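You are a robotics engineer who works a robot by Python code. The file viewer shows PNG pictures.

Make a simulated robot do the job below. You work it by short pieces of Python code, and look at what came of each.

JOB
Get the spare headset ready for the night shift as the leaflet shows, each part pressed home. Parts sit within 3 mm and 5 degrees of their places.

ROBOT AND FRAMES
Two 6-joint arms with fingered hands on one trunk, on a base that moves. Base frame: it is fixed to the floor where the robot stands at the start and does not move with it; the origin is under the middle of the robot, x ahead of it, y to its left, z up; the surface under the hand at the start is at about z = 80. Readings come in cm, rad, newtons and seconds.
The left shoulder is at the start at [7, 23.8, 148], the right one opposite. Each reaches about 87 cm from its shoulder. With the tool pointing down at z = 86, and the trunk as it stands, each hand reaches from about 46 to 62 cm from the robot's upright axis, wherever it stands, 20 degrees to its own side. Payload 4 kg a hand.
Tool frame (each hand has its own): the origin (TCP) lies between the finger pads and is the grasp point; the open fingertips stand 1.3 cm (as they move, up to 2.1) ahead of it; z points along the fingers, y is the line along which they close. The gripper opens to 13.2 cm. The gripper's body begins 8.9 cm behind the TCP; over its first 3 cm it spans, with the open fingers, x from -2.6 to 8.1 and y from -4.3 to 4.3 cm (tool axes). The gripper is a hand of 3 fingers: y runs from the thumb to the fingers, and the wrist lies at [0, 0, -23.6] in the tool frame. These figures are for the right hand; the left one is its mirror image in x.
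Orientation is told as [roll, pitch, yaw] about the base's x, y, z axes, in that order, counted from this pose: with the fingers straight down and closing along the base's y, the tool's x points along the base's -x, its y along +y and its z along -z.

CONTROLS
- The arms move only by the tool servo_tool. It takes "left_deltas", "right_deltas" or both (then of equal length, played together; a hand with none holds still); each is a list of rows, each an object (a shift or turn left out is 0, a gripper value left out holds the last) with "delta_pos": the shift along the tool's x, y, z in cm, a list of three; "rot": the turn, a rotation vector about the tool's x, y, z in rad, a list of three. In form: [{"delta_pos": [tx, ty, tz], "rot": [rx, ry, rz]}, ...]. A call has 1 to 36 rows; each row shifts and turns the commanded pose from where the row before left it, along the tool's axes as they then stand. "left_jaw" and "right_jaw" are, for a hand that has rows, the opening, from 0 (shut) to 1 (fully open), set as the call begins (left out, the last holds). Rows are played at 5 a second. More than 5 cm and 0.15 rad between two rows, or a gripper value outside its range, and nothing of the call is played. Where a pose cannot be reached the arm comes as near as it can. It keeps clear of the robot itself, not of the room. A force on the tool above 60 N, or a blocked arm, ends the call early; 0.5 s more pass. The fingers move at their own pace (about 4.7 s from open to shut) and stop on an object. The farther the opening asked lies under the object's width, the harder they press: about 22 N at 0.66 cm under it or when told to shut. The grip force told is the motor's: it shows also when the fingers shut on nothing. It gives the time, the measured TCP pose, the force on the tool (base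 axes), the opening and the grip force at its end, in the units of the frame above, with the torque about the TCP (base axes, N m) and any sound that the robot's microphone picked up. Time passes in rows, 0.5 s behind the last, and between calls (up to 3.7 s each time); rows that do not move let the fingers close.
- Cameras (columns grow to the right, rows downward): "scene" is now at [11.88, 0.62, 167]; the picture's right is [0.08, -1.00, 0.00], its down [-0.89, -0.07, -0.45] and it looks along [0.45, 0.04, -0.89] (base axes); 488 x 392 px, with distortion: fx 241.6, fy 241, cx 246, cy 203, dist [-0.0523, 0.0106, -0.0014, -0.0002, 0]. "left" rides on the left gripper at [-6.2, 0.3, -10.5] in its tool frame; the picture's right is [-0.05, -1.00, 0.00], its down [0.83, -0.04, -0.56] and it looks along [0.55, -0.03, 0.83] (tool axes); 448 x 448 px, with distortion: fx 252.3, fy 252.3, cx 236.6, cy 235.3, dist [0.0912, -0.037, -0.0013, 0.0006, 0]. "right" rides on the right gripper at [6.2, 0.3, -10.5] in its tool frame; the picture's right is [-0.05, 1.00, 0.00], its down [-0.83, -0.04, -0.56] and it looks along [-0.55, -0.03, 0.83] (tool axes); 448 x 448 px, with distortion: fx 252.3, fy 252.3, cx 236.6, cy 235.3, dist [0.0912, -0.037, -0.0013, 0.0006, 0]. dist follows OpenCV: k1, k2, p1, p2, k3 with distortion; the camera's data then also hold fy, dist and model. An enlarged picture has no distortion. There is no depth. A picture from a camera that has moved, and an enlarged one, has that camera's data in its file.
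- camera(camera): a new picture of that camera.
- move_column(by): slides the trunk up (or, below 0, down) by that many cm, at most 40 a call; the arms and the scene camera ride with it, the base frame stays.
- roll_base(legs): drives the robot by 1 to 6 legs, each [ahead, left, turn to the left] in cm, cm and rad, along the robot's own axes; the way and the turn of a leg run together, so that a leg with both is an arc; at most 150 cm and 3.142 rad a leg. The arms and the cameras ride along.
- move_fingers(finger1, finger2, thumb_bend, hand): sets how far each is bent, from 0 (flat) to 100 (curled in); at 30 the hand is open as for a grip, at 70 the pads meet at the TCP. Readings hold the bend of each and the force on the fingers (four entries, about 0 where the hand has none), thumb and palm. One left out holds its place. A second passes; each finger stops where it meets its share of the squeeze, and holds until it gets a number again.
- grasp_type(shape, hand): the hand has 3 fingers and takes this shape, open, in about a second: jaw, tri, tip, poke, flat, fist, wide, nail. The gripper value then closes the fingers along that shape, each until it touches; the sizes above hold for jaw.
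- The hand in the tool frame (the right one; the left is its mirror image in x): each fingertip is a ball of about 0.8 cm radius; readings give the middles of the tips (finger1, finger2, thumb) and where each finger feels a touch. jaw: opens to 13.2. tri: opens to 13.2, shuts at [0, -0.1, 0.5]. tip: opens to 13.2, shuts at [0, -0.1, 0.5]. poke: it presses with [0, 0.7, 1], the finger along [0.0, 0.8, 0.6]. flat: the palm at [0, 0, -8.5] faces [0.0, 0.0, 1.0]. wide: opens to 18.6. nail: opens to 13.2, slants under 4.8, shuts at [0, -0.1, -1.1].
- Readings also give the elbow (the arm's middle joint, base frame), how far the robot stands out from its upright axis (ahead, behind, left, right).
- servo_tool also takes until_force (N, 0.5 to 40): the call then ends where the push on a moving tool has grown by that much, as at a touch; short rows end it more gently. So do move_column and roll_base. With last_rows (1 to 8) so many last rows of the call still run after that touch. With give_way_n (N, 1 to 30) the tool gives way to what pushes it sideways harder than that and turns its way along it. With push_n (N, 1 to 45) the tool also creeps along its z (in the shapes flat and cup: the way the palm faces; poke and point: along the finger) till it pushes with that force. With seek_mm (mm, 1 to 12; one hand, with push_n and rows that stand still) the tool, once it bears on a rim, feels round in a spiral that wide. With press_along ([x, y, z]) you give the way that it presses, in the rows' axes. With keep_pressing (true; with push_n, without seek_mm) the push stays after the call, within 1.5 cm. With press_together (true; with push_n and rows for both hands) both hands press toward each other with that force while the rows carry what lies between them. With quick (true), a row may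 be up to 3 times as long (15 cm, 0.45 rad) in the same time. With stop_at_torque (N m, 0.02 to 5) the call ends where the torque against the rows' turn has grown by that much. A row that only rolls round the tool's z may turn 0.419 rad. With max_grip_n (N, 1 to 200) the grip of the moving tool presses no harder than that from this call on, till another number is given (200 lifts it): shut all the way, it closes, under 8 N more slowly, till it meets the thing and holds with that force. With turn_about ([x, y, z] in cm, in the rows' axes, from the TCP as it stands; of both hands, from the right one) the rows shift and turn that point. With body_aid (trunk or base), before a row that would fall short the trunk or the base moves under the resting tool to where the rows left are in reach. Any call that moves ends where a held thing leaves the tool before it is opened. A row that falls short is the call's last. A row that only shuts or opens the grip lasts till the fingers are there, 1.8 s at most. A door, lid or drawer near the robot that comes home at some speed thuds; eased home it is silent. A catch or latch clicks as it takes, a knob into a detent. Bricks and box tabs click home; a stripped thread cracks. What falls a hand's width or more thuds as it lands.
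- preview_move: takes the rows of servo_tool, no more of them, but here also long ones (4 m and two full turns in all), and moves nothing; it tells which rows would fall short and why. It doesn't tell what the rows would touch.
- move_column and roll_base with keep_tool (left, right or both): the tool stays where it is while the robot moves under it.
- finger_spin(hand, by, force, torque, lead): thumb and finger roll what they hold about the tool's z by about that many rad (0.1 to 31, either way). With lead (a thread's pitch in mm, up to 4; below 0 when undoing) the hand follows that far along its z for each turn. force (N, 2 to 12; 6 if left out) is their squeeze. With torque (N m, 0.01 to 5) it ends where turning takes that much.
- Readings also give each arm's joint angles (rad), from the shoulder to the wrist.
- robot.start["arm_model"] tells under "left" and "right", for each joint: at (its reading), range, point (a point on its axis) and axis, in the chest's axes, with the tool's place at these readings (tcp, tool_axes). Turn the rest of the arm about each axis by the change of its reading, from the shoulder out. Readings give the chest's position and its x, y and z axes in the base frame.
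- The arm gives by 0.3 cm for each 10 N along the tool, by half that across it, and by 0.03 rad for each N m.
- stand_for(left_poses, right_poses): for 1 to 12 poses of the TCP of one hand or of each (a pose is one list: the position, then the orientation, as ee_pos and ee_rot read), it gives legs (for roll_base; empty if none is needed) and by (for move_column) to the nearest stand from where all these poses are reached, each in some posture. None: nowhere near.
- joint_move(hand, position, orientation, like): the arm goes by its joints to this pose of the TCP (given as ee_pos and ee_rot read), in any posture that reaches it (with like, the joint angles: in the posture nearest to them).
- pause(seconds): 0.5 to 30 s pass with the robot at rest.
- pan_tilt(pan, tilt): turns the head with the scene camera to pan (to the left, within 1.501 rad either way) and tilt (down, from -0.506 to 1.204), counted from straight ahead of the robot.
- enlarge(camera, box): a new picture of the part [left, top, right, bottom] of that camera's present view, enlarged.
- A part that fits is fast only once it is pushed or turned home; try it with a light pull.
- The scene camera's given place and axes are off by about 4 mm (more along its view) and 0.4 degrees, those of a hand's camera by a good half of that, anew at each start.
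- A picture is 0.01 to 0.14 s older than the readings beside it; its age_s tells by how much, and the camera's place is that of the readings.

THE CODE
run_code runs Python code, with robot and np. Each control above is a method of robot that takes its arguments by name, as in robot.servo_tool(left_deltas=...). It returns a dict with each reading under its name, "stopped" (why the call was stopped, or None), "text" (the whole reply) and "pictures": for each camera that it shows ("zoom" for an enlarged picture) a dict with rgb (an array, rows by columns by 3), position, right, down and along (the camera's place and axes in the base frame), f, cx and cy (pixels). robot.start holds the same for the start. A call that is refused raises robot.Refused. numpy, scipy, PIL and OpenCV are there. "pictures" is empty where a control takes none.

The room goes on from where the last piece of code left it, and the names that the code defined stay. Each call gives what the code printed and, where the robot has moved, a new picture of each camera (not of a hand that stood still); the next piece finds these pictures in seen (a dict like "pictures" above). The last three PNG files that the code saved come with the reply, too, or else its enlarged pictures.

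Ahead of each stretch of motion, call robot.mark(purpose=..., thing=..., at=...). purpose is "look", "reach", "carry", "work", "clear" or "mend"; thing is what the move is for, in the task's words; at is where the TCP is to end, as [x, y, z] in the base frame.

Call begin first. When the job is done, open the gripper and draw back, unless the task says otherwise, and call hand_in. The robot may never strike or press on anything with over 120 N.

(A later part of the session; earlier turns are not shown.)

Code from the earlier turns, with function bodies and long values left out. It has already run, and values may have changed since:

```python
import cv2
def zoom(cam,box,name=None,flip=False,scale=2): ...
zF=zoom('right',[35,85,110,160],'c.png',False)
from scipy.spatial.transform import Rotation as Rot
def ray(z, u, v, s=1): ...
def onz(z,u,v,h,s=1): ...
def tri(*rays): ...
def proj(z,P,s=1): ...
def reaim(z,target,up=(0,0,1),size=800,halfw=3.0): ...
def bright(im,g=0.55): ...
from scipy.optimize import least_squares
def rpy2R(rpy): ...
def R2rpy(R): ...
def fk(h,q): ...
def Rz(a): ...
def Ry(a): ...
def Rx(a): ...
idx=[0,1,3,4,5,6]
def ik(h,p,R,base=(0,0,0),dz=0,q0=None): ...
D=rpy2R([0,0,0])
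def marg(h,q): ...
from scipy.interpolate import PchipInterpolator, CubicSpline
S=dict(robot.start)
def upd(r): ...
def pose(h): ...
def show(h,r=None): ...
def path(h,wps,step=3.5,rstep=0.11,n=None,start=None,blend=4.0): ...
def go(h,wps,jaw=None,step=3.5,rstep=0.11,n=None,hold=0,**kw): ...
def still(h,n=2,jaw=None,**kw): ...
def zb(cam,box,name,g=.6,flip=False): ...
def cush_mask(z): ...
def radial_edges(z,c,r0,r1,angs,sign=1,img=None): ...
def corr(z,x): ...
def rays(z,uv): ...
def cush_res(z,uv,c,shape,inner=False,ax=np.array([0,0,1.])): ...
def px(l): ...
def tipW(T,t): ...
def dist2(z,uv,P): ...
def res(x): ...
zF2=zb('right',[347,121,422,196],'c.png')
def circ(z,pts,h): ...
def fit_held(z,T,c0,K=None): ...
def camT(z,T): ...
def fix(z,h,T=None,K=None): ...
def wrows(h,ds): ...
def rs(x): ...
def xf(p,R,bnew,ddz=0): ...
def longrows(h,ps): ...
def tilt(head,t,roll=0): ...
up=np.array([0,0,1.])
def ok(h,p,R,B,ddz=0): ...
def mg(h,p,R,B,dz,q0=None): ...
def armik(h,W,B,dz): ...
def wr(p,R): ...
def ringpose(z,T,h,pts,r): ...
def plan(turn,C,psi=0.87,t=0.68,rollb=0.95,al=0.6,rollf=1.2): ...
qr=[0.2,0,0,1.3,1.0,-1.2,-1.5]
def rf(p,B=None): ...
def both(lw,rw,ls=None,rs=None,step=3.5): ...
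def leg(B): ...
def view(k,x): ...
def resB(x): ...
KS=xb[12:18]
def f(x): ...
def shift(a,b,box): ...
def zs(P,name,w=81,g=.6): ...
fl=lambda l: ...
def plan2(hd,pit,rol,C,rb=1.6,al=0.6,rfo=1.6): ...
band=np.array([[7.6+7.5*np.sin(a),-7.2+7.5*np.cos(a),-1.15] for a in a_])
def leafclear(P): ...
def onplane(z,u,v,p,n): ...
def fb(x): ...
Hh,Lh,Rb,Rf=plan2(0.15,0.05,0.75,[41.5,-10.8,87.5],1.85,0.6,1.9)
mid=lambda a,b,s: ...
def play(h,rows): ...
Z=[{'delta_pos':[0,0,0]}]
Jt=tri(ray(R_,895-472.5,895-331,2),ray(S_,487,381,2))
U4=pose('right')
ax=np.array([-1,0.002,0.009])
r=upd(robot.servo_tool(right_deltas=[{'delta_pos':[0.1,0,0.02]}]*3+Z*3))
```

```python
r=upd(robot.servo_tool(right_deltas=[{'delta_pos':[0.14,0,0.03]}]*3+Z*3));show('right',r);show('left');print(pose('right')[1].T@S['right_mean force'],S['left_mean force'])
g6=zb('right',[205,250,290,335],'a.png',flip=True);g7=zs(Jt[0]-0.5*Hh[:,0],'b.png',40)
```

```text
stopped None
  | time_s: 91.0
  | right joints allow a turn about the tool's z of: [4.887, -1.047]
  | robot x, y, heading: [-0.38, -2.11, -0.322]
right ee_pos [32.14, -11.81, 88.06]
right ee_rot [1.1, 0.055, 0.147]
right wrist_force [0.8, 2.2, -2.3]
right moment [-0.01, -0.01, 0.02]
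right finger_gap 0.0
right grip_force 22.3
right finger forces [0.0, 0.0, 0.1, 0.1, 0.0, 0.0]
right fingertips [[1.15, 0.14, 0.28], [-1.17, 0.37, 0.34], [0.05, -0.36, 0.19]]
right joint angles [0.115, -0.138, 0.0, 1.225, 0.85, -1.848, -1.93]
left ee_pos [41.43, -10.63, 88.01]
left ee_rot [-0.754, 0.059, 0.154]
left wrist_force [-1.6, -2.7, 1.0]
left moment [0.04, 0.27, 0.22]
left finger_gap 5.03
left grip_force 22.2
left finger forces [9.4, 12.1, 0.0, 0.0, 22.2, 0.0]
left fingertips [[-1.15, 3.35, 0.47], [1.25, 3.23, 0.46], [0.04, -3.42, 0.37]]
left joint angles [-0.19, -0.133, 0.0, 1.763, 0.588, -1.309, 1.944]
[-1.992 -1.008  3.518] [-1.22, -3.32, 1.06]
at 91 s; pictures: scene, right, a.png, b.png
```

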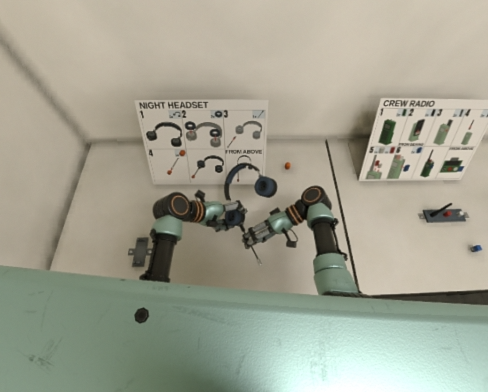

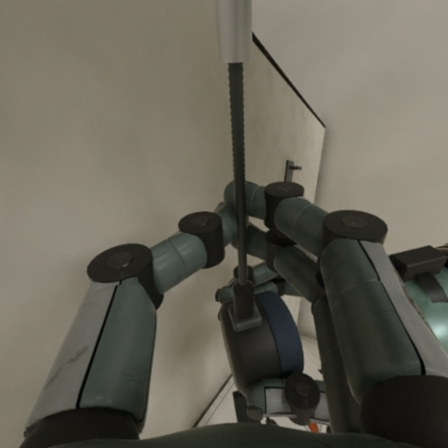

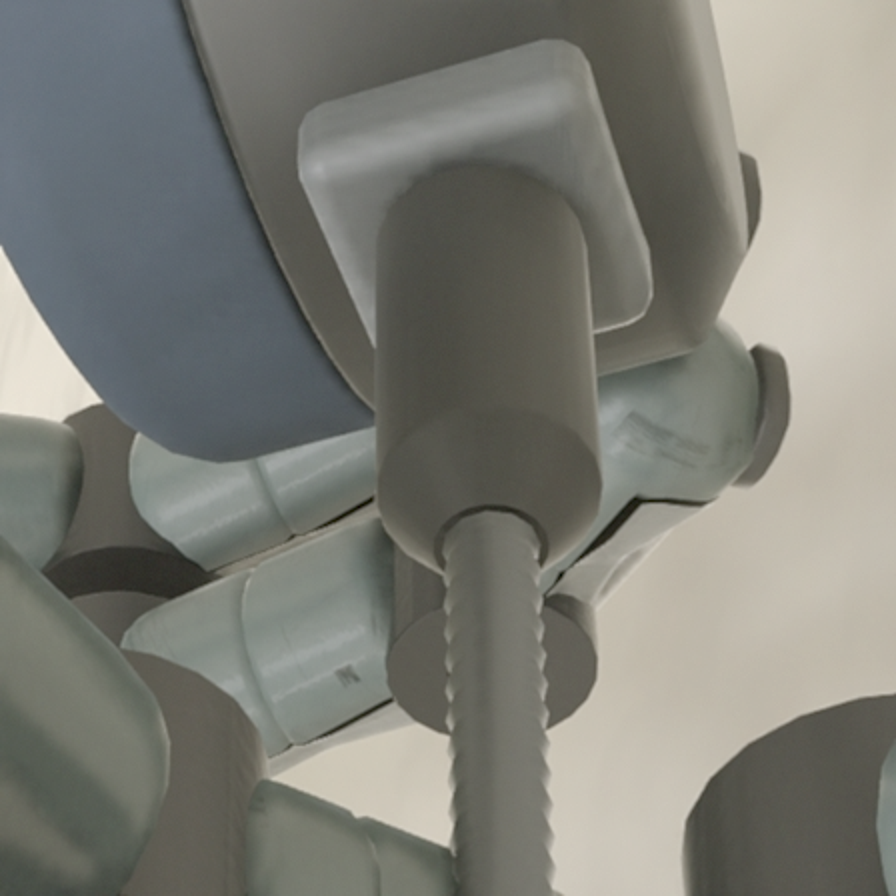

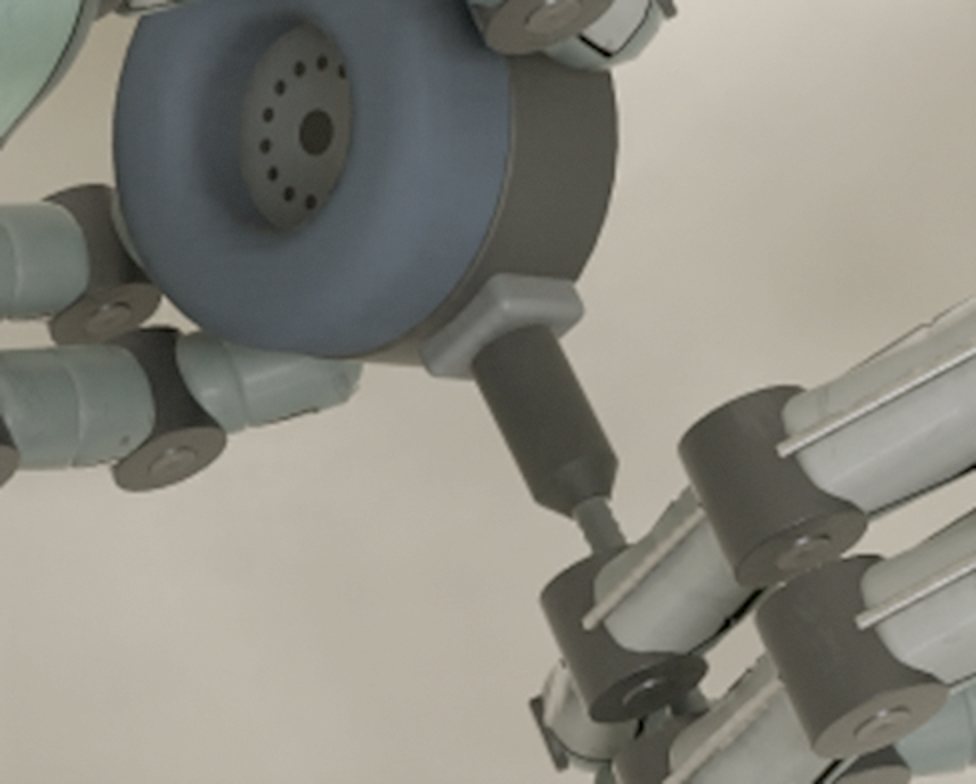

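```python
HS=[([0,0,0],3.0),([0,4.8,-4],2.6),([0,-4.8,-4],2.0),([0,0,-11],5),([6.5,0,-11],3),([0,0,-18],4.5),([0,0,-23.6],5.5)]
def hs_pts(boom=True):
    p,R=pose('left');o=[(p+R@[0,0,-.5],3.6),(p+R@[0,-14.4,-.5],3.6)]+[(p+R@[-b[0],b[1],0.3],1.2) for b in band]
    if boom: o+=[(p+R@[x,0,0.3],0.6) for x in np.arange(4,17.5,1.)]
    return o
def clear(rows,boom=True):
    return np.array([min(np.linalg.norm(q+Q@np.array(c)-x)-r1-r2 for c,r1 in HS for x,r2 in hs_pts(boom)) for q,Q in play('right',rows)]).round(1)
U00=(np.array(robot.start['right_ee_pos']),rpy2R(robot.start['right_ee_rot']));U01=(np.array([40.17,-46.85,110.57]),rpy2R([0.001,0.003,-0.737]))
pf=tri(ray(fix(zF,'right',U00),429,422,2),ray(fix(zF2,'right',U01),447,449,2));print(pf);pf=pf[0]
al=0.5;RF=tilt(0.05,al);PF=np.r_[pf[:2],81.62]-0.48*RF[:,2]-0.15*RF[:,1]
pr,Rr_=pose('right')
wp=[(pr-5*Rr_[:,2],Rr_),([37,-29,90],mid(Rr_,RF,0.35)),([48,-35.5,88],mid(Rr_,RF,0.75)),(PF-3*RF[:,2]+up*1.0,RF)]
rows=path('right',wp);print(clear(rows))
t=robot.preview_move(right_deltas=rows+path('right',[(PF,RF)],start=wp[-1]))['text'];print(t)
assert t.startswith('every') and clear(rows)[3:].min()>1.5
robot.mark(purpose='clear',thing='microphone boom',at=wp[0][0].tolist())
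r=still('right',1,jaw=0.3);show('right',r)
robot.mark(purpose='reach',thing='foam tip',at=PF.tolist())
r=go('right',wp,hold=3,jaw=0.32);show('right',r);show('left')
U5=pose('right');f0=zb('right',[185,130,295,240],'a.png',.8);f1=zs(pose('left')[0]-8*Hh[:,0],'b.png',110);f2=zb('left',[160,280,300,420],'c.png');print(camT(f0,U5))
```

```text
(array([ 60.679, -35.272,  81.157]), [0.038, 0.038])
[-2.9 -0.9  1.8  3.6  3.6  4.   4.5  4.7  5.   5.5  6.   6.6  7.2  8.5
  9.1  9.2  8.9]
every row is in reach
right fingertips at the last pose, as now bent (base frame): [[59.5, -35.4, 81.3], [61.6, -35.2, 82.5], [60.6, -35.8, 82.0]]
stopped None
  | time_s: 92.2
  | right joints allow a turn about the tool's z of: [4.887, -1.047]
  | robot x, y, heading: [-0.38, -2.11, -0.322]
right ee_pos [32.1, -11.94, 88.19]
right ee_rot [1.1, 0.055, 0.148]
right wrist_force [-0.6, 0.1, 0.4]
right moment [0.02, 0.0, -0.01]
right finger_gap 3.95
right grip_force 0.1
right finger forces [0.0, 0.1, 0.1, 0.0, 0.0, 0.1]
right fingertips [[1.19, 2.7, 0.48], [-1.18, 2.74, 0.7], [0.01, -2.87, 0.43]]
right joint angles [0.115, -0.134, 0.0, 1.229, 0.852, -1.852, -1.929]
stopped None
  | time_s: 96.3
  | right joints allow a turn about the tool's z of: [4.887, -1.047]
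  | robot x, y, heading: [-0.38, -2.11, -0.322]
right ee_pos [59.23, -35.48, 85.55]
right ee_rot [0.001, -0.497, 0.058]
right wrist_force [0.7, -0.2, -0.5]
right moment [0.0, -0.01, -0.03]
right finger_gap 4.33
right grip_force 0.1
right finger forces [0.0, 0.0, 0.0, 0.0, 0.1, 0.0]
right fingertips [[1.25, 2.86, 0.53], [-1.19, 2.91, 0.44], [-0.01, -3.0, 0.34]]
right joint angles [0.524, -0.126, 0.0, 0.902, 0.063, -0.956, -1.936]
left ee_pos [41.38, -10.51, 87.88]
left ee_rot [-0.753, 0.05, 0.148]
left wrist_force [0.4, 0.1, -1.8]
left moment [0.06, 0.03, 0.0]
left finger_gap 5.03
left grip_force 22.5
left finger forces [11.7, 11.5, 0.0, 0.0, 21.1, 0.0]
left fingertips [[-1.15, 3.35, 0.47], [1.22, 3.26, 0.61], [0.04, -3.42, 0.37]]
left joint angles [-0.192, -0.131, 0.0, 1.765, 0.588, -1.306, 1.934]
(array([  6.233,   0.417, -10.434]), array([-0.451, -0.478,  1.57 ]))
at 96 s; pictures: scene, right, a.png, b.png, c.png
```

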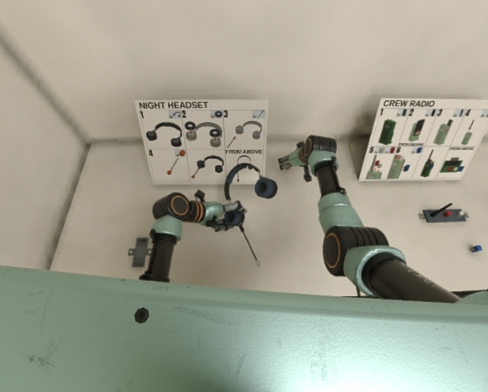

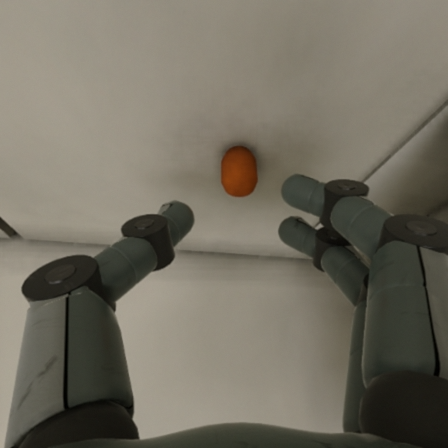

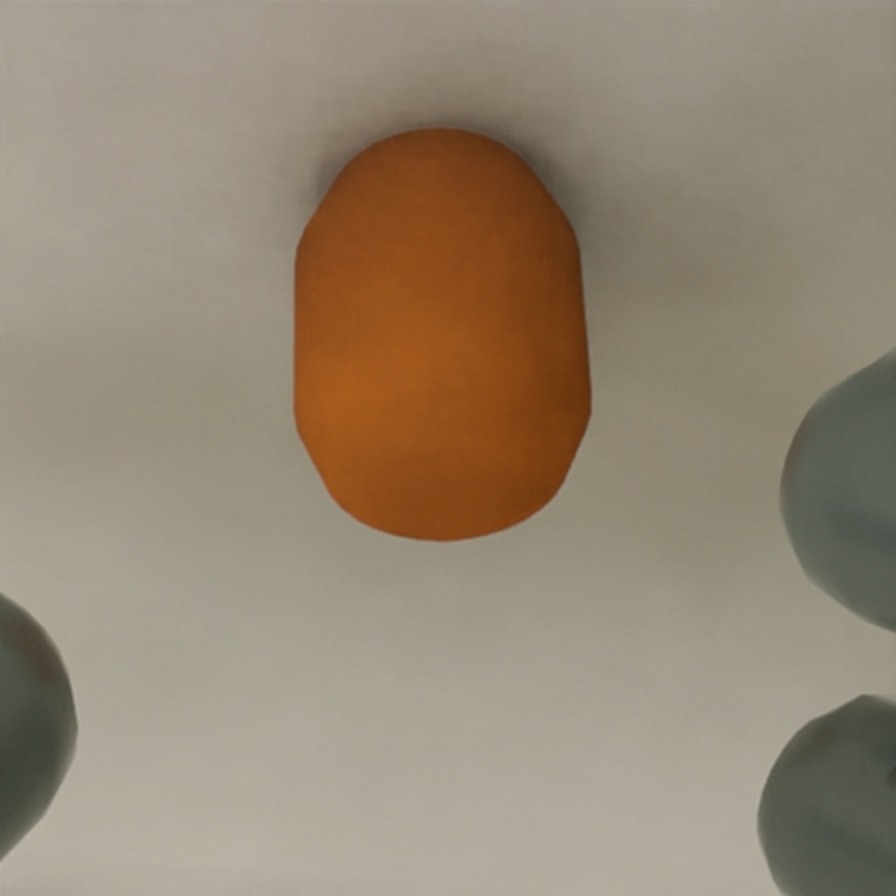

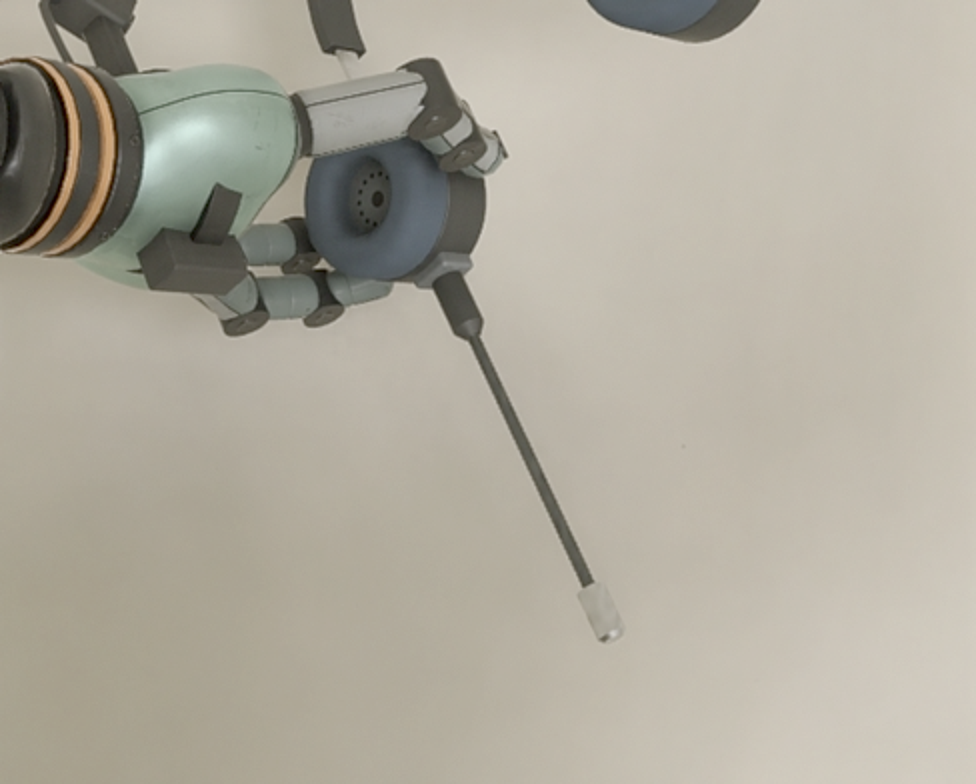

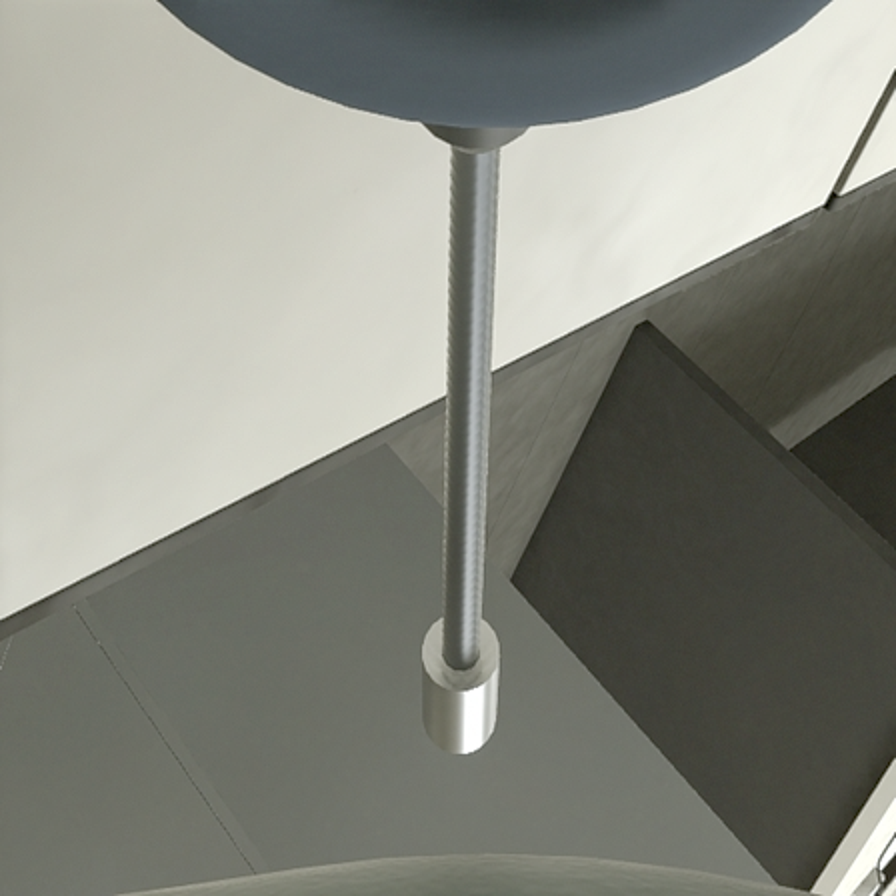

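```python
def foam_edge(z,n=80,thr=0.22):
    im=cv2.GaussianBlur(z['rgb'].astype(np.float32),(0,0),0.7);m=((im[...,0]-im[...,2])/(im.sum(2)+10)>thr).astype(np.uint8)
    cs,_=cv2.findContours(m,cv2.RETR_EXTERNAL,cv2.CHAIN_APPROX_NONE);c=max(cs,key=cv2.contourArea)[:,0].astype(float)
    return c[np.linspace(0,len(c)-1,n).astype(int)]
def rev_res(z,uv,c,ax,hs,rs):
    # signed pixel distance to the convex hull of the projected body of revolution, in cm
    e1=np.cross(ax,[0.3,0.5,0.81]);e1/=np.linalg.norm(e1);e2=np.cross(ax,e1);a=np.linspace(0,2*np.pi,90,endpoint=False)
    P=np.concatenate([c+h*ax+r*(np.cos(a)[:,None]*e1+np.sin(a)[:,None]*e2) for h,r in zip(hs,rs)])
    from scipy.spatial import ConvexHull
    eq=ConvexHull(proj(z,P)).equations
    return (uv@eq[:,:2].T+eq[:,2]).max(1)*((c-z['position'])@z['along'])/z['f']
FV=[(fix(f0,'right',U5),foam_edge(f0)),(fix(zF,'right',U00),foam_edge(zF)),(fix(zF2,'right',U01),foam_edge(zF2))]
def ff(x):
    o=[]
    for i,(z,uv) in enumerate(FV):
        c=x[:3]+(np.r_[x[7+2*i:9+2*i],0] if i else 0)
        o.append(rev_res(z,uv,c,up,[0,x[3],x[4],x[5]],[x[6],x[7],x[7],x[8]])/.02)
    return np.concatenate(o+[x[9:]/.2,[(x[2]-80.03)/.12]])
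s=least_squares(ff,[60.6,-35.25,80,.5,1.9,2.6,.8,1.1,.8,0,0,0,0],loss='soft_l1');print(s.x,np.std(s.fun))
xf_=s.x;FH=[0,*xf_[3:6]];FR=[xf_[6],xf_[7],xf_[7],xf_[8]]
```

```text
[ 60.647 -35.284  80.02    0.561   1.966   2.452   0.859   1.085   0.897
   0.05    0.111  -0.127  -0.032] 0.48220198085222943
at 96 s; pictures: none, as the robot has not moved
```

```python
PF=np.r_[xf_[:2],81.62]-0.48*RF[:,2]-0.1*RF[:,1]
r=go('right',[(PF,RF)],step=1.2,hold=2,jaw=0.235);show('right',r);print(PF)
U6=pose('right');f3=zb('right',[175,150,305,280],'a.png',.8)
def fit_foam(views,c0,ax0,free=True,sa=0.1):
    e1=np.cross(ax0,[0.3,0.5,0.81]);e1/=np.linalg.norm(e1);e2=np.cross(ax0,e1)
    def un(x):
        a=ax0+x[3]*e1+x[4]*e2;a/=np.linalg.norm(a);return x[:3]-1.25*a,a
    def f(x):
        c,a=un(x);return np.concatenate([rev_res(z,uv,c,a,FH,FR)/.02 for z,uv in views]+[x[3:]/(sa if free else 1e-3)])
    s=least_squares(f,np.r_[c0+1.25*ax0,0,0],loss='cauchy');return (*un(s.x),np.median(np.abs(s.fun)))
c,a,e=fit_foam([(fix(f3,'right',U6),foam_edge(f3))],xf_[:3],up,False);print(c,e)
mp=U6[0]+0.48*U6[1][:,2];print('mid tips',mp,'offset',c-mp,'tool',U6[1].T@(c+up*1.57-U6[0]))
```

```text
stopped None
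  | time_s: 97.6
  | right joints allow a turn about the tool's z of: [4.887, -1.047]
  | robot x, y, heading: [-0.38, -2.11, -0.322]
right ee_pos [60.18, -35.41, 82.1]
right ee_rot [-0.001, -0.504, 0.048]
right wrist_force [-0.5, -0.3, 0.0]
right moment [0.0, -0.02, -0.02]
right finger_gap 3.11
right grip_force 0.0
right finger forces [0.0, 0.0, 0.0, 0.0, 0.0, 0.1]
right fingertips [[1.14, 2.34, 0.5], [-1.17, 2.24, 0.63], [-0.01, -2.41, 0.34]]
right joint angles [0.641, -0.12, 0.0, 0.583, 0.082, -0.745, -1.937]
[ 60.422 -35.395  82.041]
[ 60.533 -35.239  80.057] 0.2939690822928256
mid tips [ 60.412 -35.399  81.68 ] offset [ 0.121  0.16  -1.623] tool [-0.087  0.154  0.589]
at 98 s; pictures: scene, right, a.png
```

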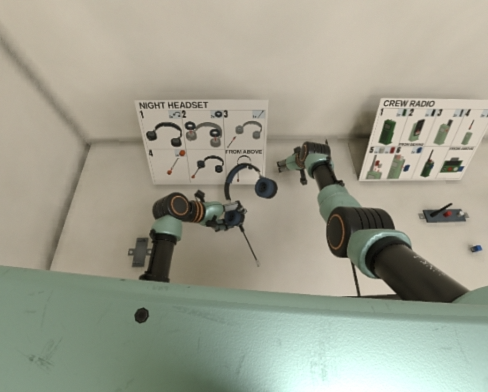

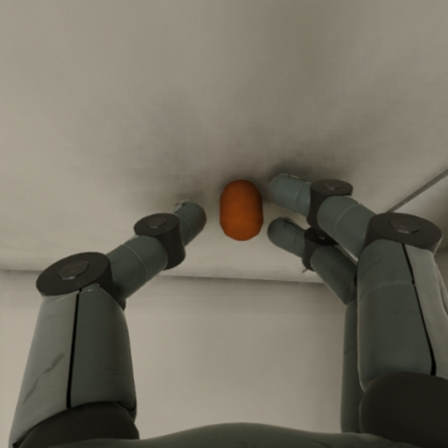

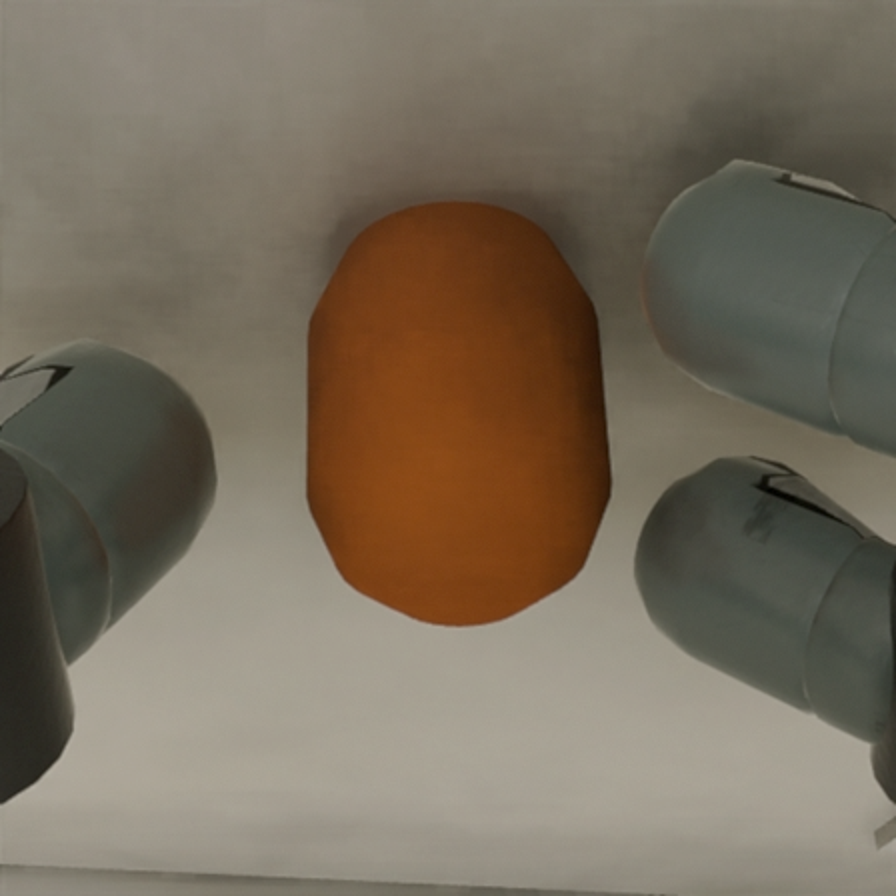

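```python
zz=fix(f3,'right',U6);uv=foam_edge(f3,120)
s=least_squares(lambda x:np.r_[rev_res(zz,uv,x[:3],up,FH+[x[3]],FR+[x[4]])/.02,(x[4]-.5)/.1],np.r_[c,2.78,.5],loss='soft_l1');print(s.x,np.std(s.fun));FH=FH[:4]+[s.x[3]];FR=FR[:4]+[s.x[4]]
off=s.x[:3]-mp;print(off)
r=upd(robot.servo_tool(right_deltas=wrows('right',[[np.clip(off[0],-.2,.2),0.04,-0.02]])+Z*5,right_jaw=0.0,max_grip_n=13));show('right',r);print(S['right_touch'],S['right_mean force'],S['left_grip_force'])
U7=pose('right');f4=zb('right',[175,150,305,280],'a.png',.8)
c,a,e=fit_foam([(fix(f4,'right',U7),foam_edge(f4))],xf_[:3],up);print(c,a,e)
```

```text
[ 60.543 -35.239  80.043   2.762   0.509] 0.26168038402238897
[ 0.132  0.16  -1.636]
stopped None
  | time_s: 99.2
  | right joints allow a turn about the tool's z of: [4.887, -1.047]
  | robot x, y, heading: [-0.38, -2.11, -0.322]
right ee_pos [60.39, -35.23, 82.06]
right ee_rot [-0.001, -0.504, 0.048]
right wrist_force [0.2, 0.6, 0.7]
right moment [0.04, 0.0, -0.02]
right finger_gap 1.49
right grip_force 9.2
right finger forces [3.9, 4.1, 0.0, 0.1, 7.7, 0.0]
right fingertips [[1.15, 1.36, 0.57], [-1.23, 1.38, 0.47], [0.0, -1.56, 0.33]]
right joint angles [0.654, -0.12, 0.0, 0.559, 0.082, -0.735, -1.936]
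[[0.8, 0.91, 0.75], [-0.76, 0.92, 0.49], [-0.04, -0.94, 0.31]] [0.17, 0.39, 1.1] 21.6
[ 60.605 -35.265  80.112] [-0.015  0.055  0.998] 0.48657862538901026
at 99 s; pictures: scene, right, a.png
```

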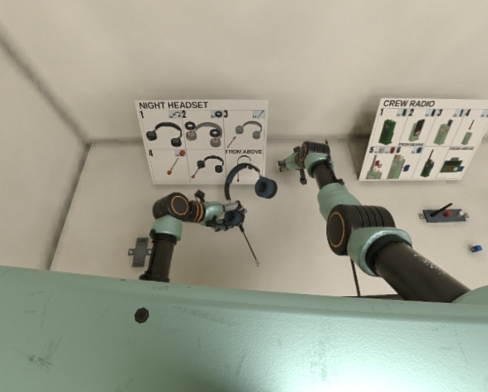

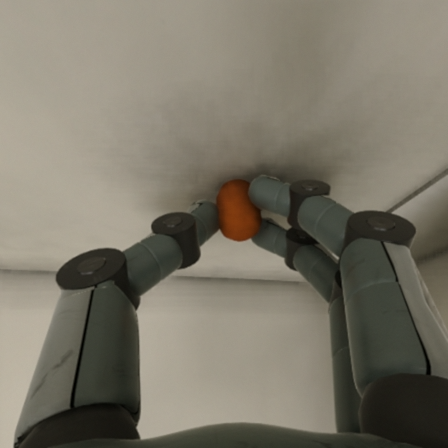

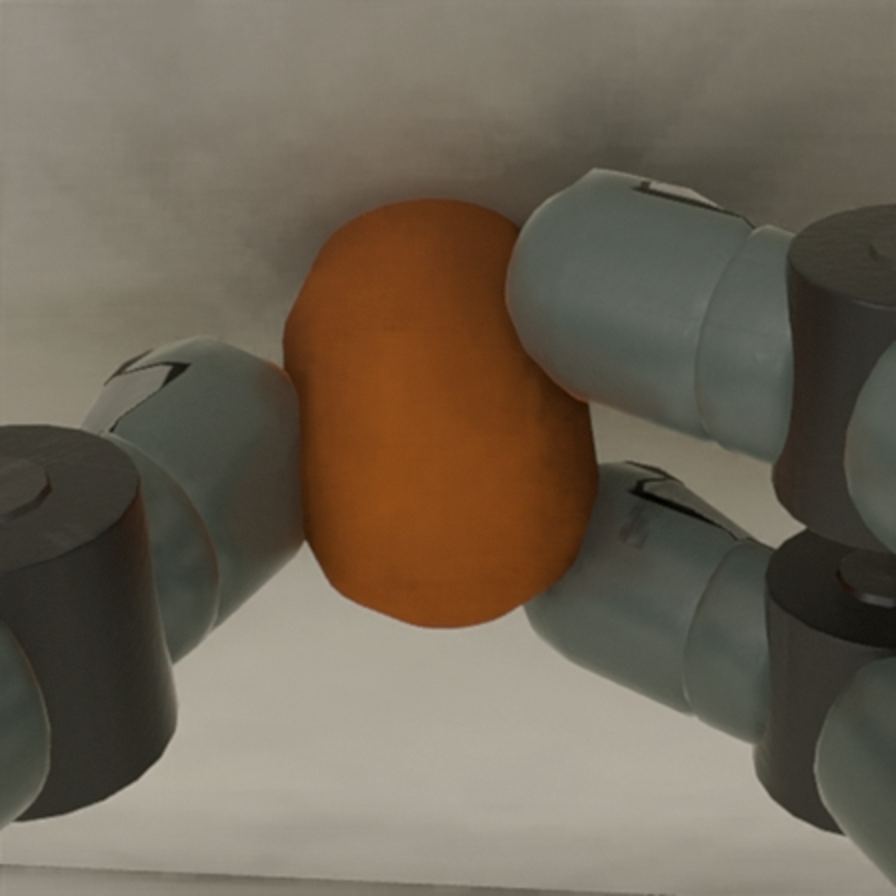

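```python
T21=pose('left')
MF=tri(ray(fix(f2,'left',T21),461,652,2),ray(corr(f1,KS),591,588,2));PC=tri(ray(fix(f2,'left',T21),475.5,127,2),ray(corr(f1,KS),473,336,2));print(MF,PC,np.linalg.norm(MF[0]-PC[0]))
print(T21[1].T@(MF[0]-T21[0]),T21[1].T@(PC[0]-T21[0]))
bdir=PC[0]-MF[0];bdir/=np.linalg.norm(bdir);ME=MF[0]-1.85*bdir;print(bdir,ME)
cT=U7[1].T@(c-U7[0]);aT=-U7[1].T@a;print('foam mouth in tool',cT,aT)
def align(R,aT,d):
    v=np.cross(R@aT,d);return Rot.from_rotvec(v/np.linalg.norm(v)*np.arcsin(np.linalg.norm(v))).as_matrix()@R
B=tuple(S['robot x, y, heading'])
for rfo in [1.9,2.1,2.3]:
    RI=align(Hh@Rx(rfo)@Ry(-(np.pi/2-al))@D@Rz(np.pi),aT,bdir)
    print(rfo,[mg('right',ME+k*bdir-RI@cT,RI,B,-8,qr) for k in (-3,2.8)],wr(ME-RI@cT,RI))
RI=align(Hh@Rx(2.1)@Ry(-(np.pi/2-al))@D@Rz(np.pi),aT,bdir);PI=ME-2.5*bdir-RI@cT
qa=ik('right',U7[0]+[-1,0,4],U7[1],B,-8)[0];qb=ik('right',PI,RI,B,-8,qr)[0]
def fkw(h,q6):
    q=np.zeros(7);q[idx]=q6;p,R=fk(h,q);M=Rz(B[2]);return M@(p+[0.8,0,0])+[B[0],B[1],139.5],M@R
for s_ in np.linspace(0,1,6): p,R=fkw('right',qa+(qb-qa)*s_);print(p,R[:,2],Rot.from_matrix(mid(U7[1],RI,s_).T@R).magnitude())
print(Rot.from_matrix(U7[1].T@RI).magnitude())
```

```text
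(array([ 26.256, -13.183,  88.707]), [0.048, 0.048]) (array([ 35.902, -11.541,  88.063]), [0.058, 0.058]) 9.806283609327686
[15.395 -0.339  0.239] [ 5.592 -0.086  0.214]
[ 0.984  0.167 -0.066] [ 24.436 -13.493  88.829]
foam mouth in tool [ 0.754 -0.043  1.809] [ 0.471 -0.055  0.88 ]
1.9 [(np.float64(0.15781249999999997), array([-0.86, -0.01,  1.84,  1.66, -0.89,  0.72])), (np.float64(0.057812499999999975), array([-0.73, -0.11,  1.79,  1.49, -0.9 ,  0.83]))] [  4.102 -26.944  96.025]
2.1 [(np.float64(0.18781249999999997), array([-0.81,  0.02,  1.75, -1.35,  0.96, -2.34])), (np.float64(0.09781249999999997), array([-0.68, -0.07,  1.7 , -1.5 ,  0.96, -2.24]))] [  4.125 -27.892  93.958]
2.3 [(np.float64(0.20781249999999998), array([-0.76,  0.04,  1.64, -1.23,  1.05, -2.27])), (np.float64(0.11781249999999997), array([-0.64, -0.05,  1.6 , -1.36,  1.03, -2.17]))] [  4.067 -28.419  91.747]
[ 59.78  -34.973  86.488] [ 0.491  0.027 -0.871] 0.010714333553191274
[ 55.255 -40.874  82.973] [ 0.654 -0.251 -0.714] 0.27201352099158604
[ 49.558 -41.585  83.518] [ 0.813 -0.333 -0.479] 0.4190555435115196
[ 42.784 -36.171  85.648] [ 0.945 -0.173 -0.278] 0.4220259835164679
[ 33.54  -26.023  87.516] [ 0.966  0.177 -0.191] 0.27868346826926493
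[ 20.279 -14.415  89.269] [ 0.785  0.586 -0.203] 0.01108894383980119
2.2354117652520906
at 99 s; pictures: none, as the robot has not moved
```

```python
RI=align(Hh@Rx(2.0)@Ry(-(np.pi/2-al))@D@Rz(np.pi),aT,bdir);PI=ME-2.2*bdir-RI@cT
qb=ik('right',PI,RI,B,-8,[-.8,0,0,1.8,1.7,-.9,.7])[0];print(qb)
for s_ in np.linspace(0,1,6): p,R=fkw('right',qa+(qb-qa)*s_);print(p,R[:,2],Rot.from_matrix(mid(U7[1],RI,s_).T@R).magnitude())
wp=[(U7[0]+[-0.5,0,3],U7[1]),([47,-32,88],mid(U7[1],RI,0.25)),([32,-25.5,89],mid(U7[1],RI,0.6)),([21.5,-19,89.3],mid(U7[1],RI,0.9)),(PI,RI)]
rows=path('right',wp);print(len(rows),clear(rows))
print([round(min((q+Q@np.array(c))[2]-r1 for c,r1 in HS[1:])-80,1) for q,Q in play('right',rows)])
q=np.array(S['right_joint angles'])
for p,R in play('right',rows)[::3]:
    q[idx],e=ik('right',p,R,B,-8,q);print(q,e)
print(robot.preview_move(right_deltas=rows+path('right',[(PI+5*bdir,RI)],start=wp[-1]))['text'])
```

```text
[-0.82 -0.01  1.79  1.7  -0.92  0.77]
[ 59.78  -34.973  86.488] [ 0.491  0.027 -0.871] 0.010714333553191274
[ 51.57  -28.512  80.488] [ 0.499  0.265 -0.825] 1.243870109480591
[ 43.026 -22.799  78.285] [ 0.536  0.449 -0.715] 2.501347295586996
[ 34.728 -18.338  79.443] [ 0.602  0.564 -0.565] 2.5204275640473615
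[ 27.134 -15.457  83.363] [ 0.688  0.603 -0.403] 1.2598739943507966
[ 20.588 -14.334  89.312] [ 0.784  0.568 -0.25 ] 0.007878970447349563
28 [8.1 8.7 8.1 7.  6.  4.7 3.9 3.8 4.2 4.9 5.9 6.8 6.8 7.  7.4 8.  8.5 8.1
 7.7 6.7 5.7 4.9 4.1 3.4 2.6 1.5 1.  0.8]
[np.float64(4.1), np.float64(5.9), np.float64(6.5), np.float64(6.8), np.float64(6.9), np.float64(6.9), np.float64(6.8), np.float64(6.6), np.float64(6.3), np.float64(6.1), np.float64(5.8), np.float64(5.6), np.float64(5.3), np.float64(5.0), np.float64(4.8), np.float64(4.5), np.float64(4.2), np.float64(4.0), np.float64(3.8), np.float64(3.7), np.float64(3.5), np.float64(3.4), np.float64(3.3), np.float64(3.2), np.float64(3.2), np.float64(3.1), np.float64(3.1), np.float64(3.1)]
[ 0.6  -0.13  0.    0.69  0.06 -0.82 -1.92] 0.0
[ 0.35 -0.15  0.    1.16  0.04 -0.95 -2.1 ] 0.0
[ 0.01 -0.16  0.    1.57  0.1  -0.9  -2.42] 0.0
[-0.24 -0.15  0.    1.77  0.27 -0.76 -2.81] 0.0
[-0.41 -0.14  0.    1.92  0.36 -0.74 -3.  ] 3.29
[-0.54  0.01  0.    2.09  0.48 -0.83 -3.  ] 9.08
[-0.78  0.4   0.    2.31  0.64 -0.69 -3.  ] 13.77
[-1.15  0.98  0.    2.37  0.4  -0.07 -3.  ] 14.73
[-1.15  1.22  0.    2.38  0.26 -0.01 -3.  ] 16.36
[-0.82 -0.01  0.    1.79 -1.44  0.92 -2.37] 0.0
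right hand would fall short: row 12, 13, 14, 15, 16, 17, 18, 19, 20, 21, 22, 23, 24, 25, 26, 27, 28 (row 12: joint 6 at its end (1 is at the shoulder); short by 1.0 cm and 0.052 rad; another posture of the arm reaches the last pose; with body_aid the robot looks for a place from which the rows are in reach)
right fingertips at the last pose, as now bent (base frame): [[26.4, -14.6, 87.8], [25.0, -12.8, 87.2], [25.7, -12.8, 90.4]]
at 99 s; pictures: scene
```

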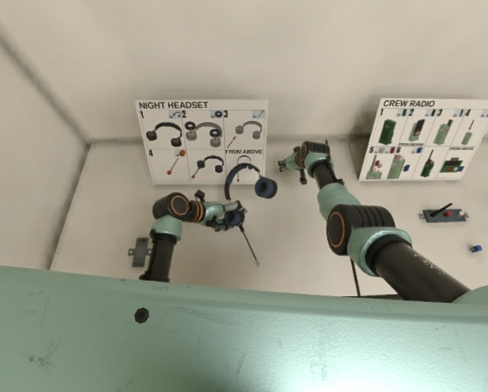

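```python
qb=ik('right',PI,RI,B,-8,[-.8,0,0,1.8,-1.44,.9,-2.37])[0];print(qb)
qa=ik('right',U7[0],U7[1],B,-8)[0]
Pw=np.array([U7[0],U7[0]+[-0.6,0,3],[52,-35,88.5],[38,-31,90],[24,-21,89.6],PI]);ts=[0,.08,.28,.58,.86,1]
fP=PchipInterpolator(ts,Pw)
def mk(n):
    w=np.minimum(np.minimum(np.arange(n)+1,n-np.arange(n)),3).astype(float);ss=np.cumsum(w)/w.sum()
    Ea=Rot.from_matrix(U7[1]@fkw('right',qa)[1].T).as_rotvec();Eb=Rot.from_matrix(RI@fkw('right',qb)[1].T).as_rotvec();ps=[];x=qa[:3]
    for s_ in ss:
        qq=qa+(qb-qa)*s_;u=max(0,(s_-0.06)/0.94);qw=qa[3:]+(qb-qa)[3:]*u
        x=least_squares(lambda x:fkw('right',np.r_[x,qw])[0]-fP(s_),x).x
        ps.append((fP(s_),Rot.from_rotvec(Ea*(1-s_)+Eb*s_).as_matrix()@fkw('right',np.r_[x,qw])[1]));Qs.append(np.r_[x,qw])
    return longrows('right',ps)
Qs=[];rows=mk(30);print(np.array(Qs)[::3])
print(max(np.linalg.norm(r['rot']) for r in rows),max(np.linalg.norm(r['delta_pos']) for r in rows))
print(clear(rows));print(np.round([min((q+Q@np.array(c))[2]-r1 for c,r1 in HS[1:])-80 for q,Q in play('right',rows)],1))
print(robot.preview_move(right_deltas=rows+path('right',[(PI+5*bdir,RI)],start=(PI,RI)))['text'])
```

```text
[-0.82 -0.01  1.79 -1.44  0.92 -2.37]
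[[ 0.579 -0.129  0.691  0.07  -0.75  -1.93 ]
 [ 0.333 -0.16   1.073 -0.006 -0.666 -1.952]
 [ 0.081 -0.21   1.344 -0.178 -0.476 -2.002]
 [-0.114 -0.244  1.491 -0.35  -0.286 -2.052]
 [-0.287 -0.264  1.586 -0.522 -0.095 -2.103]
 [-0.45  -0.25   1.658 -0.694  0.095 -2.153]
 [-0.598 -0.177  1.715 -0.866  0.286 -2.203]
 [-0.737 -0.079  1.772 -1.038  0.476 -2.253]
 [-0.813  0.007  1.802 -1.211  0.666 -2.303]
 [-0.826  0.011  1.798 -1.383  0.857 -2.353]]
0.12034274782599015 2.379398556313316
[7.2 6.7 5.9 4.6 3.6 3.2 3.1 3.1 3.6 3.6 3.7 4.  4.6 5.5 6.6 7.7 7.7 7.9
 8.3 8.9 9.2 9.3 7.6 5.9 4.4 3.1 1.9 1.1 0.8 0.8]
[3.3 4.2 5.1 5.5 5.7 5.9 6.  5.9 5.8 5.6 5.5 5.3 5.1 4.9 4.7 4.5 4.3 4.
 3.8 3.7 3.6 3.5 3.4 3.4 3.4 3.4 3.3 3.2 3.2 3.1]
right hand would fall short: row 6, 7, 8, 9, 10, 11, 12, 13, 14, 15, 16, 17, 18, 19, 20, 21, 22, 23, 24, 25, 26, 27, 28, 29, 30 (row 6: the arm would meet the robot's body; short by 1.6 cm and 0.087 rad; another posture of the arm reaches the last pose; with body_aid the robot looks for a place from which the rows are in reach)
right fingertips at the last pose, as now bent (base frame): [[26.4, -14.6, 87.7], [24.9, -12.8, 87.2], [25.7, -12.8, 90.3]]
at 99 s; pictures: scene
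```

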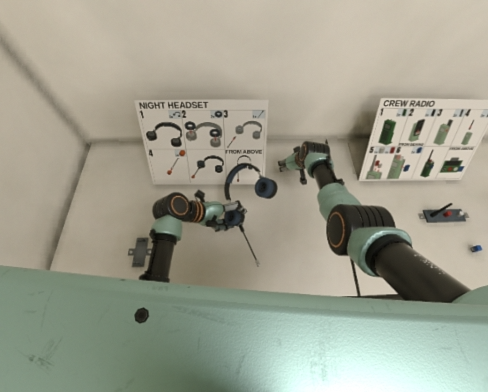

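```python
Pw=np.array([U7[0],U7[0]+[-0.6,-0.5,3],[51,-39.5,88.5],[37.5,-37.5,90],[24,-22,89.6],PI]);fP=PchipInterpolator([0,.08,.27,.53,.85,1],Pw)
Qs=[];rows=mk(27);print(np.array(Qs)[::3])
print(max(np.linalg.norm(r['rot']) for r in rows),max(np.linalg.norm(r['delta_pos']) for r in rows))
print(clear(rows));print(np.round([min((q+Q@np.array(c))[2]-r1 for c,r1 in HS[1:])-80 for q,Q in play('right',rows)],1))
print(robot.preview_move(right_deltas=rows+path('right',[(PI+5*bdir,RI)],start=(PI,RI)))['text'])
```

```text
[[ 0.574 -0.129  0.7    0.07  -0.75  -1.93 ]
 [ 0.306 -0.15   1.11  -0.026 -0.643 -1.958]
 [ 0.023 -0.141  1.41  -0.219 -0.43  -2.014]
 [-0.199 -0.137  1.566 -0.412 -0.217 -2.07 ]
 [-0.4   -0.084  1.672 -0.605 -0.004 -2.127]
 [-0.562  0.024  1.732 -0.797  0.209 -2.183]
 [-0.712  0.054  1.785 -0.99   0.423 -2.239]
 [-0.807  0.039  1.807 -1.183  0.636 -2.295]
 [-0.826  0.015  1.799 -1.376  0.849 -2.351]]
0.1348423943169055 2.9084919073340063
[ 7.2  6.8  5.9  5.   4.9  5.5  6.6  7.3  7.8  8.2  9.1 10.2 11.5 13.1
 13.1 12.9 12.6 12.4 12.5 10.5  8.   5.8  3.9  2.3  1.2  0.8  0.8]
[3.4 4.3 5.2 5.5 5.7 5.7 5.6 5.5 5.3 5.1 4.9 4.7 4.5 4.2 4.  3.8 3.7 3.6
 3.6 3.5 3.5 3.5 3.4 3.3 3.2 3.2 3.1]
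right hand would fall short: row 13 (row 13: the arm can't take that pose from this posture; short by 0.4 cm and 0.017 rad; another posture of the arm reaches the last pose; with body_aid the robot looks for a place from which the rows are in reach)
right fingertips at the last pose, as now bent (base frame): [[26.4, -14.6, 87.7], [24.9, -12.8, 87.2], [25.7, -12.8, 90.4]]
at 99 s; pictures: scene
```

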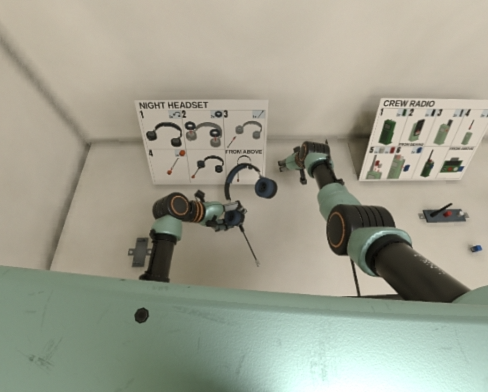

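```python
good=None
for n in [26,28,30,25,29,32]:
    Qs=[];rows=mk(n)
    t=robot.preview_move(right_deltas=rows+path('right',[(PI+5*bdir,RI)],start=(PI,RI)))['text'];print(n,np.abs(np.array(Qs)[:,4]).min().round(3),t[:150])
    if t.startswith('every') and max(np.linalg.norm(r['rot']) for r in rows)<0.149: good=rows;break
assert good
robot.mark(purpose='carry',thing='foam tip',at=PI.tolist())
r=upd(robot.servo_tool(right_deltas=good+Z*3));show('right',r);print(PI,R2rpy(RI))
U8=pose('right');T22=pose('left');h0=zb('right',[150,90,330,270],'a.png',.7,flip=True);h1=zs(ME-1*bdir,'b.png',60);h2=zb('left',[190,345,270,425],'c.png',.7)
```

```text
26 0.032 right hand would fall short: row 13 (row 13: the arm can't take that pose from this posture; short by 1.2 cm and 0.07 rad; another posture of the arm 
28 0.032 right hand would fall short: row 14 (row 14: the arm can't take that pose from this posture; short by 1.2 cm and 0.07 rad; another posture of the arm 
30 0.032 right hand would fall short: row 15 (row 15: the arm can't take that pose from this posture; short by 0.9 cm and 0.052 rad; another posture of the arm
25 0.007 right hand would fall short: row 12 (row 12: the arm can't take that pose from this posture; short by 0.4 cm and 0.017 rad; another posture of the arm
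29 0.001 every row is in reach
right fingertips at the last pose, as now bent (base frame): [[26.4, -14.6, 87.8], [24.9, -12.8, 87.2], [25.7, -12.8, 90.4]]
stopped None
  | time_s: 102.5
  | right hand out of reach, approached as far as the arm can: row 14 (row 14: the arm can't take that pose from this posture; short by 0.4 cm and 0.017 rad)
  | right joints allow a turn about the tool's z of: [5.585, -2.967]
  | robot x, y, heading: [-0.38, -2.11, -0.322]
right ee_pos [40.33, -38.47, 90.02]
right ee_rot [-1.222, -0.483, 1.069]
right wrist_force [0.6, 1.1, -0.7]
right moment [-0.01, -0.01, 0.0]
right finger_gap 1.4
right grip_force 8.9
right finger forces [3.7, 4.2, 0.0, 0.1, 7.9, 0.0]
right fingertips [[1.15, 1.36, 0.57], [-1.23, 1.38, 0.47], [0.04, -1.63, 0.37]]
right joint angles [-0.38, -0.079, 0.0, 1.656, -0.71, -0.014, -1.997]
[ 20.388 -14.343  89.221] [-1.31   0.223  2.262]
at 102 s; pictures: scene, right, a.png, b.png, c.png
```

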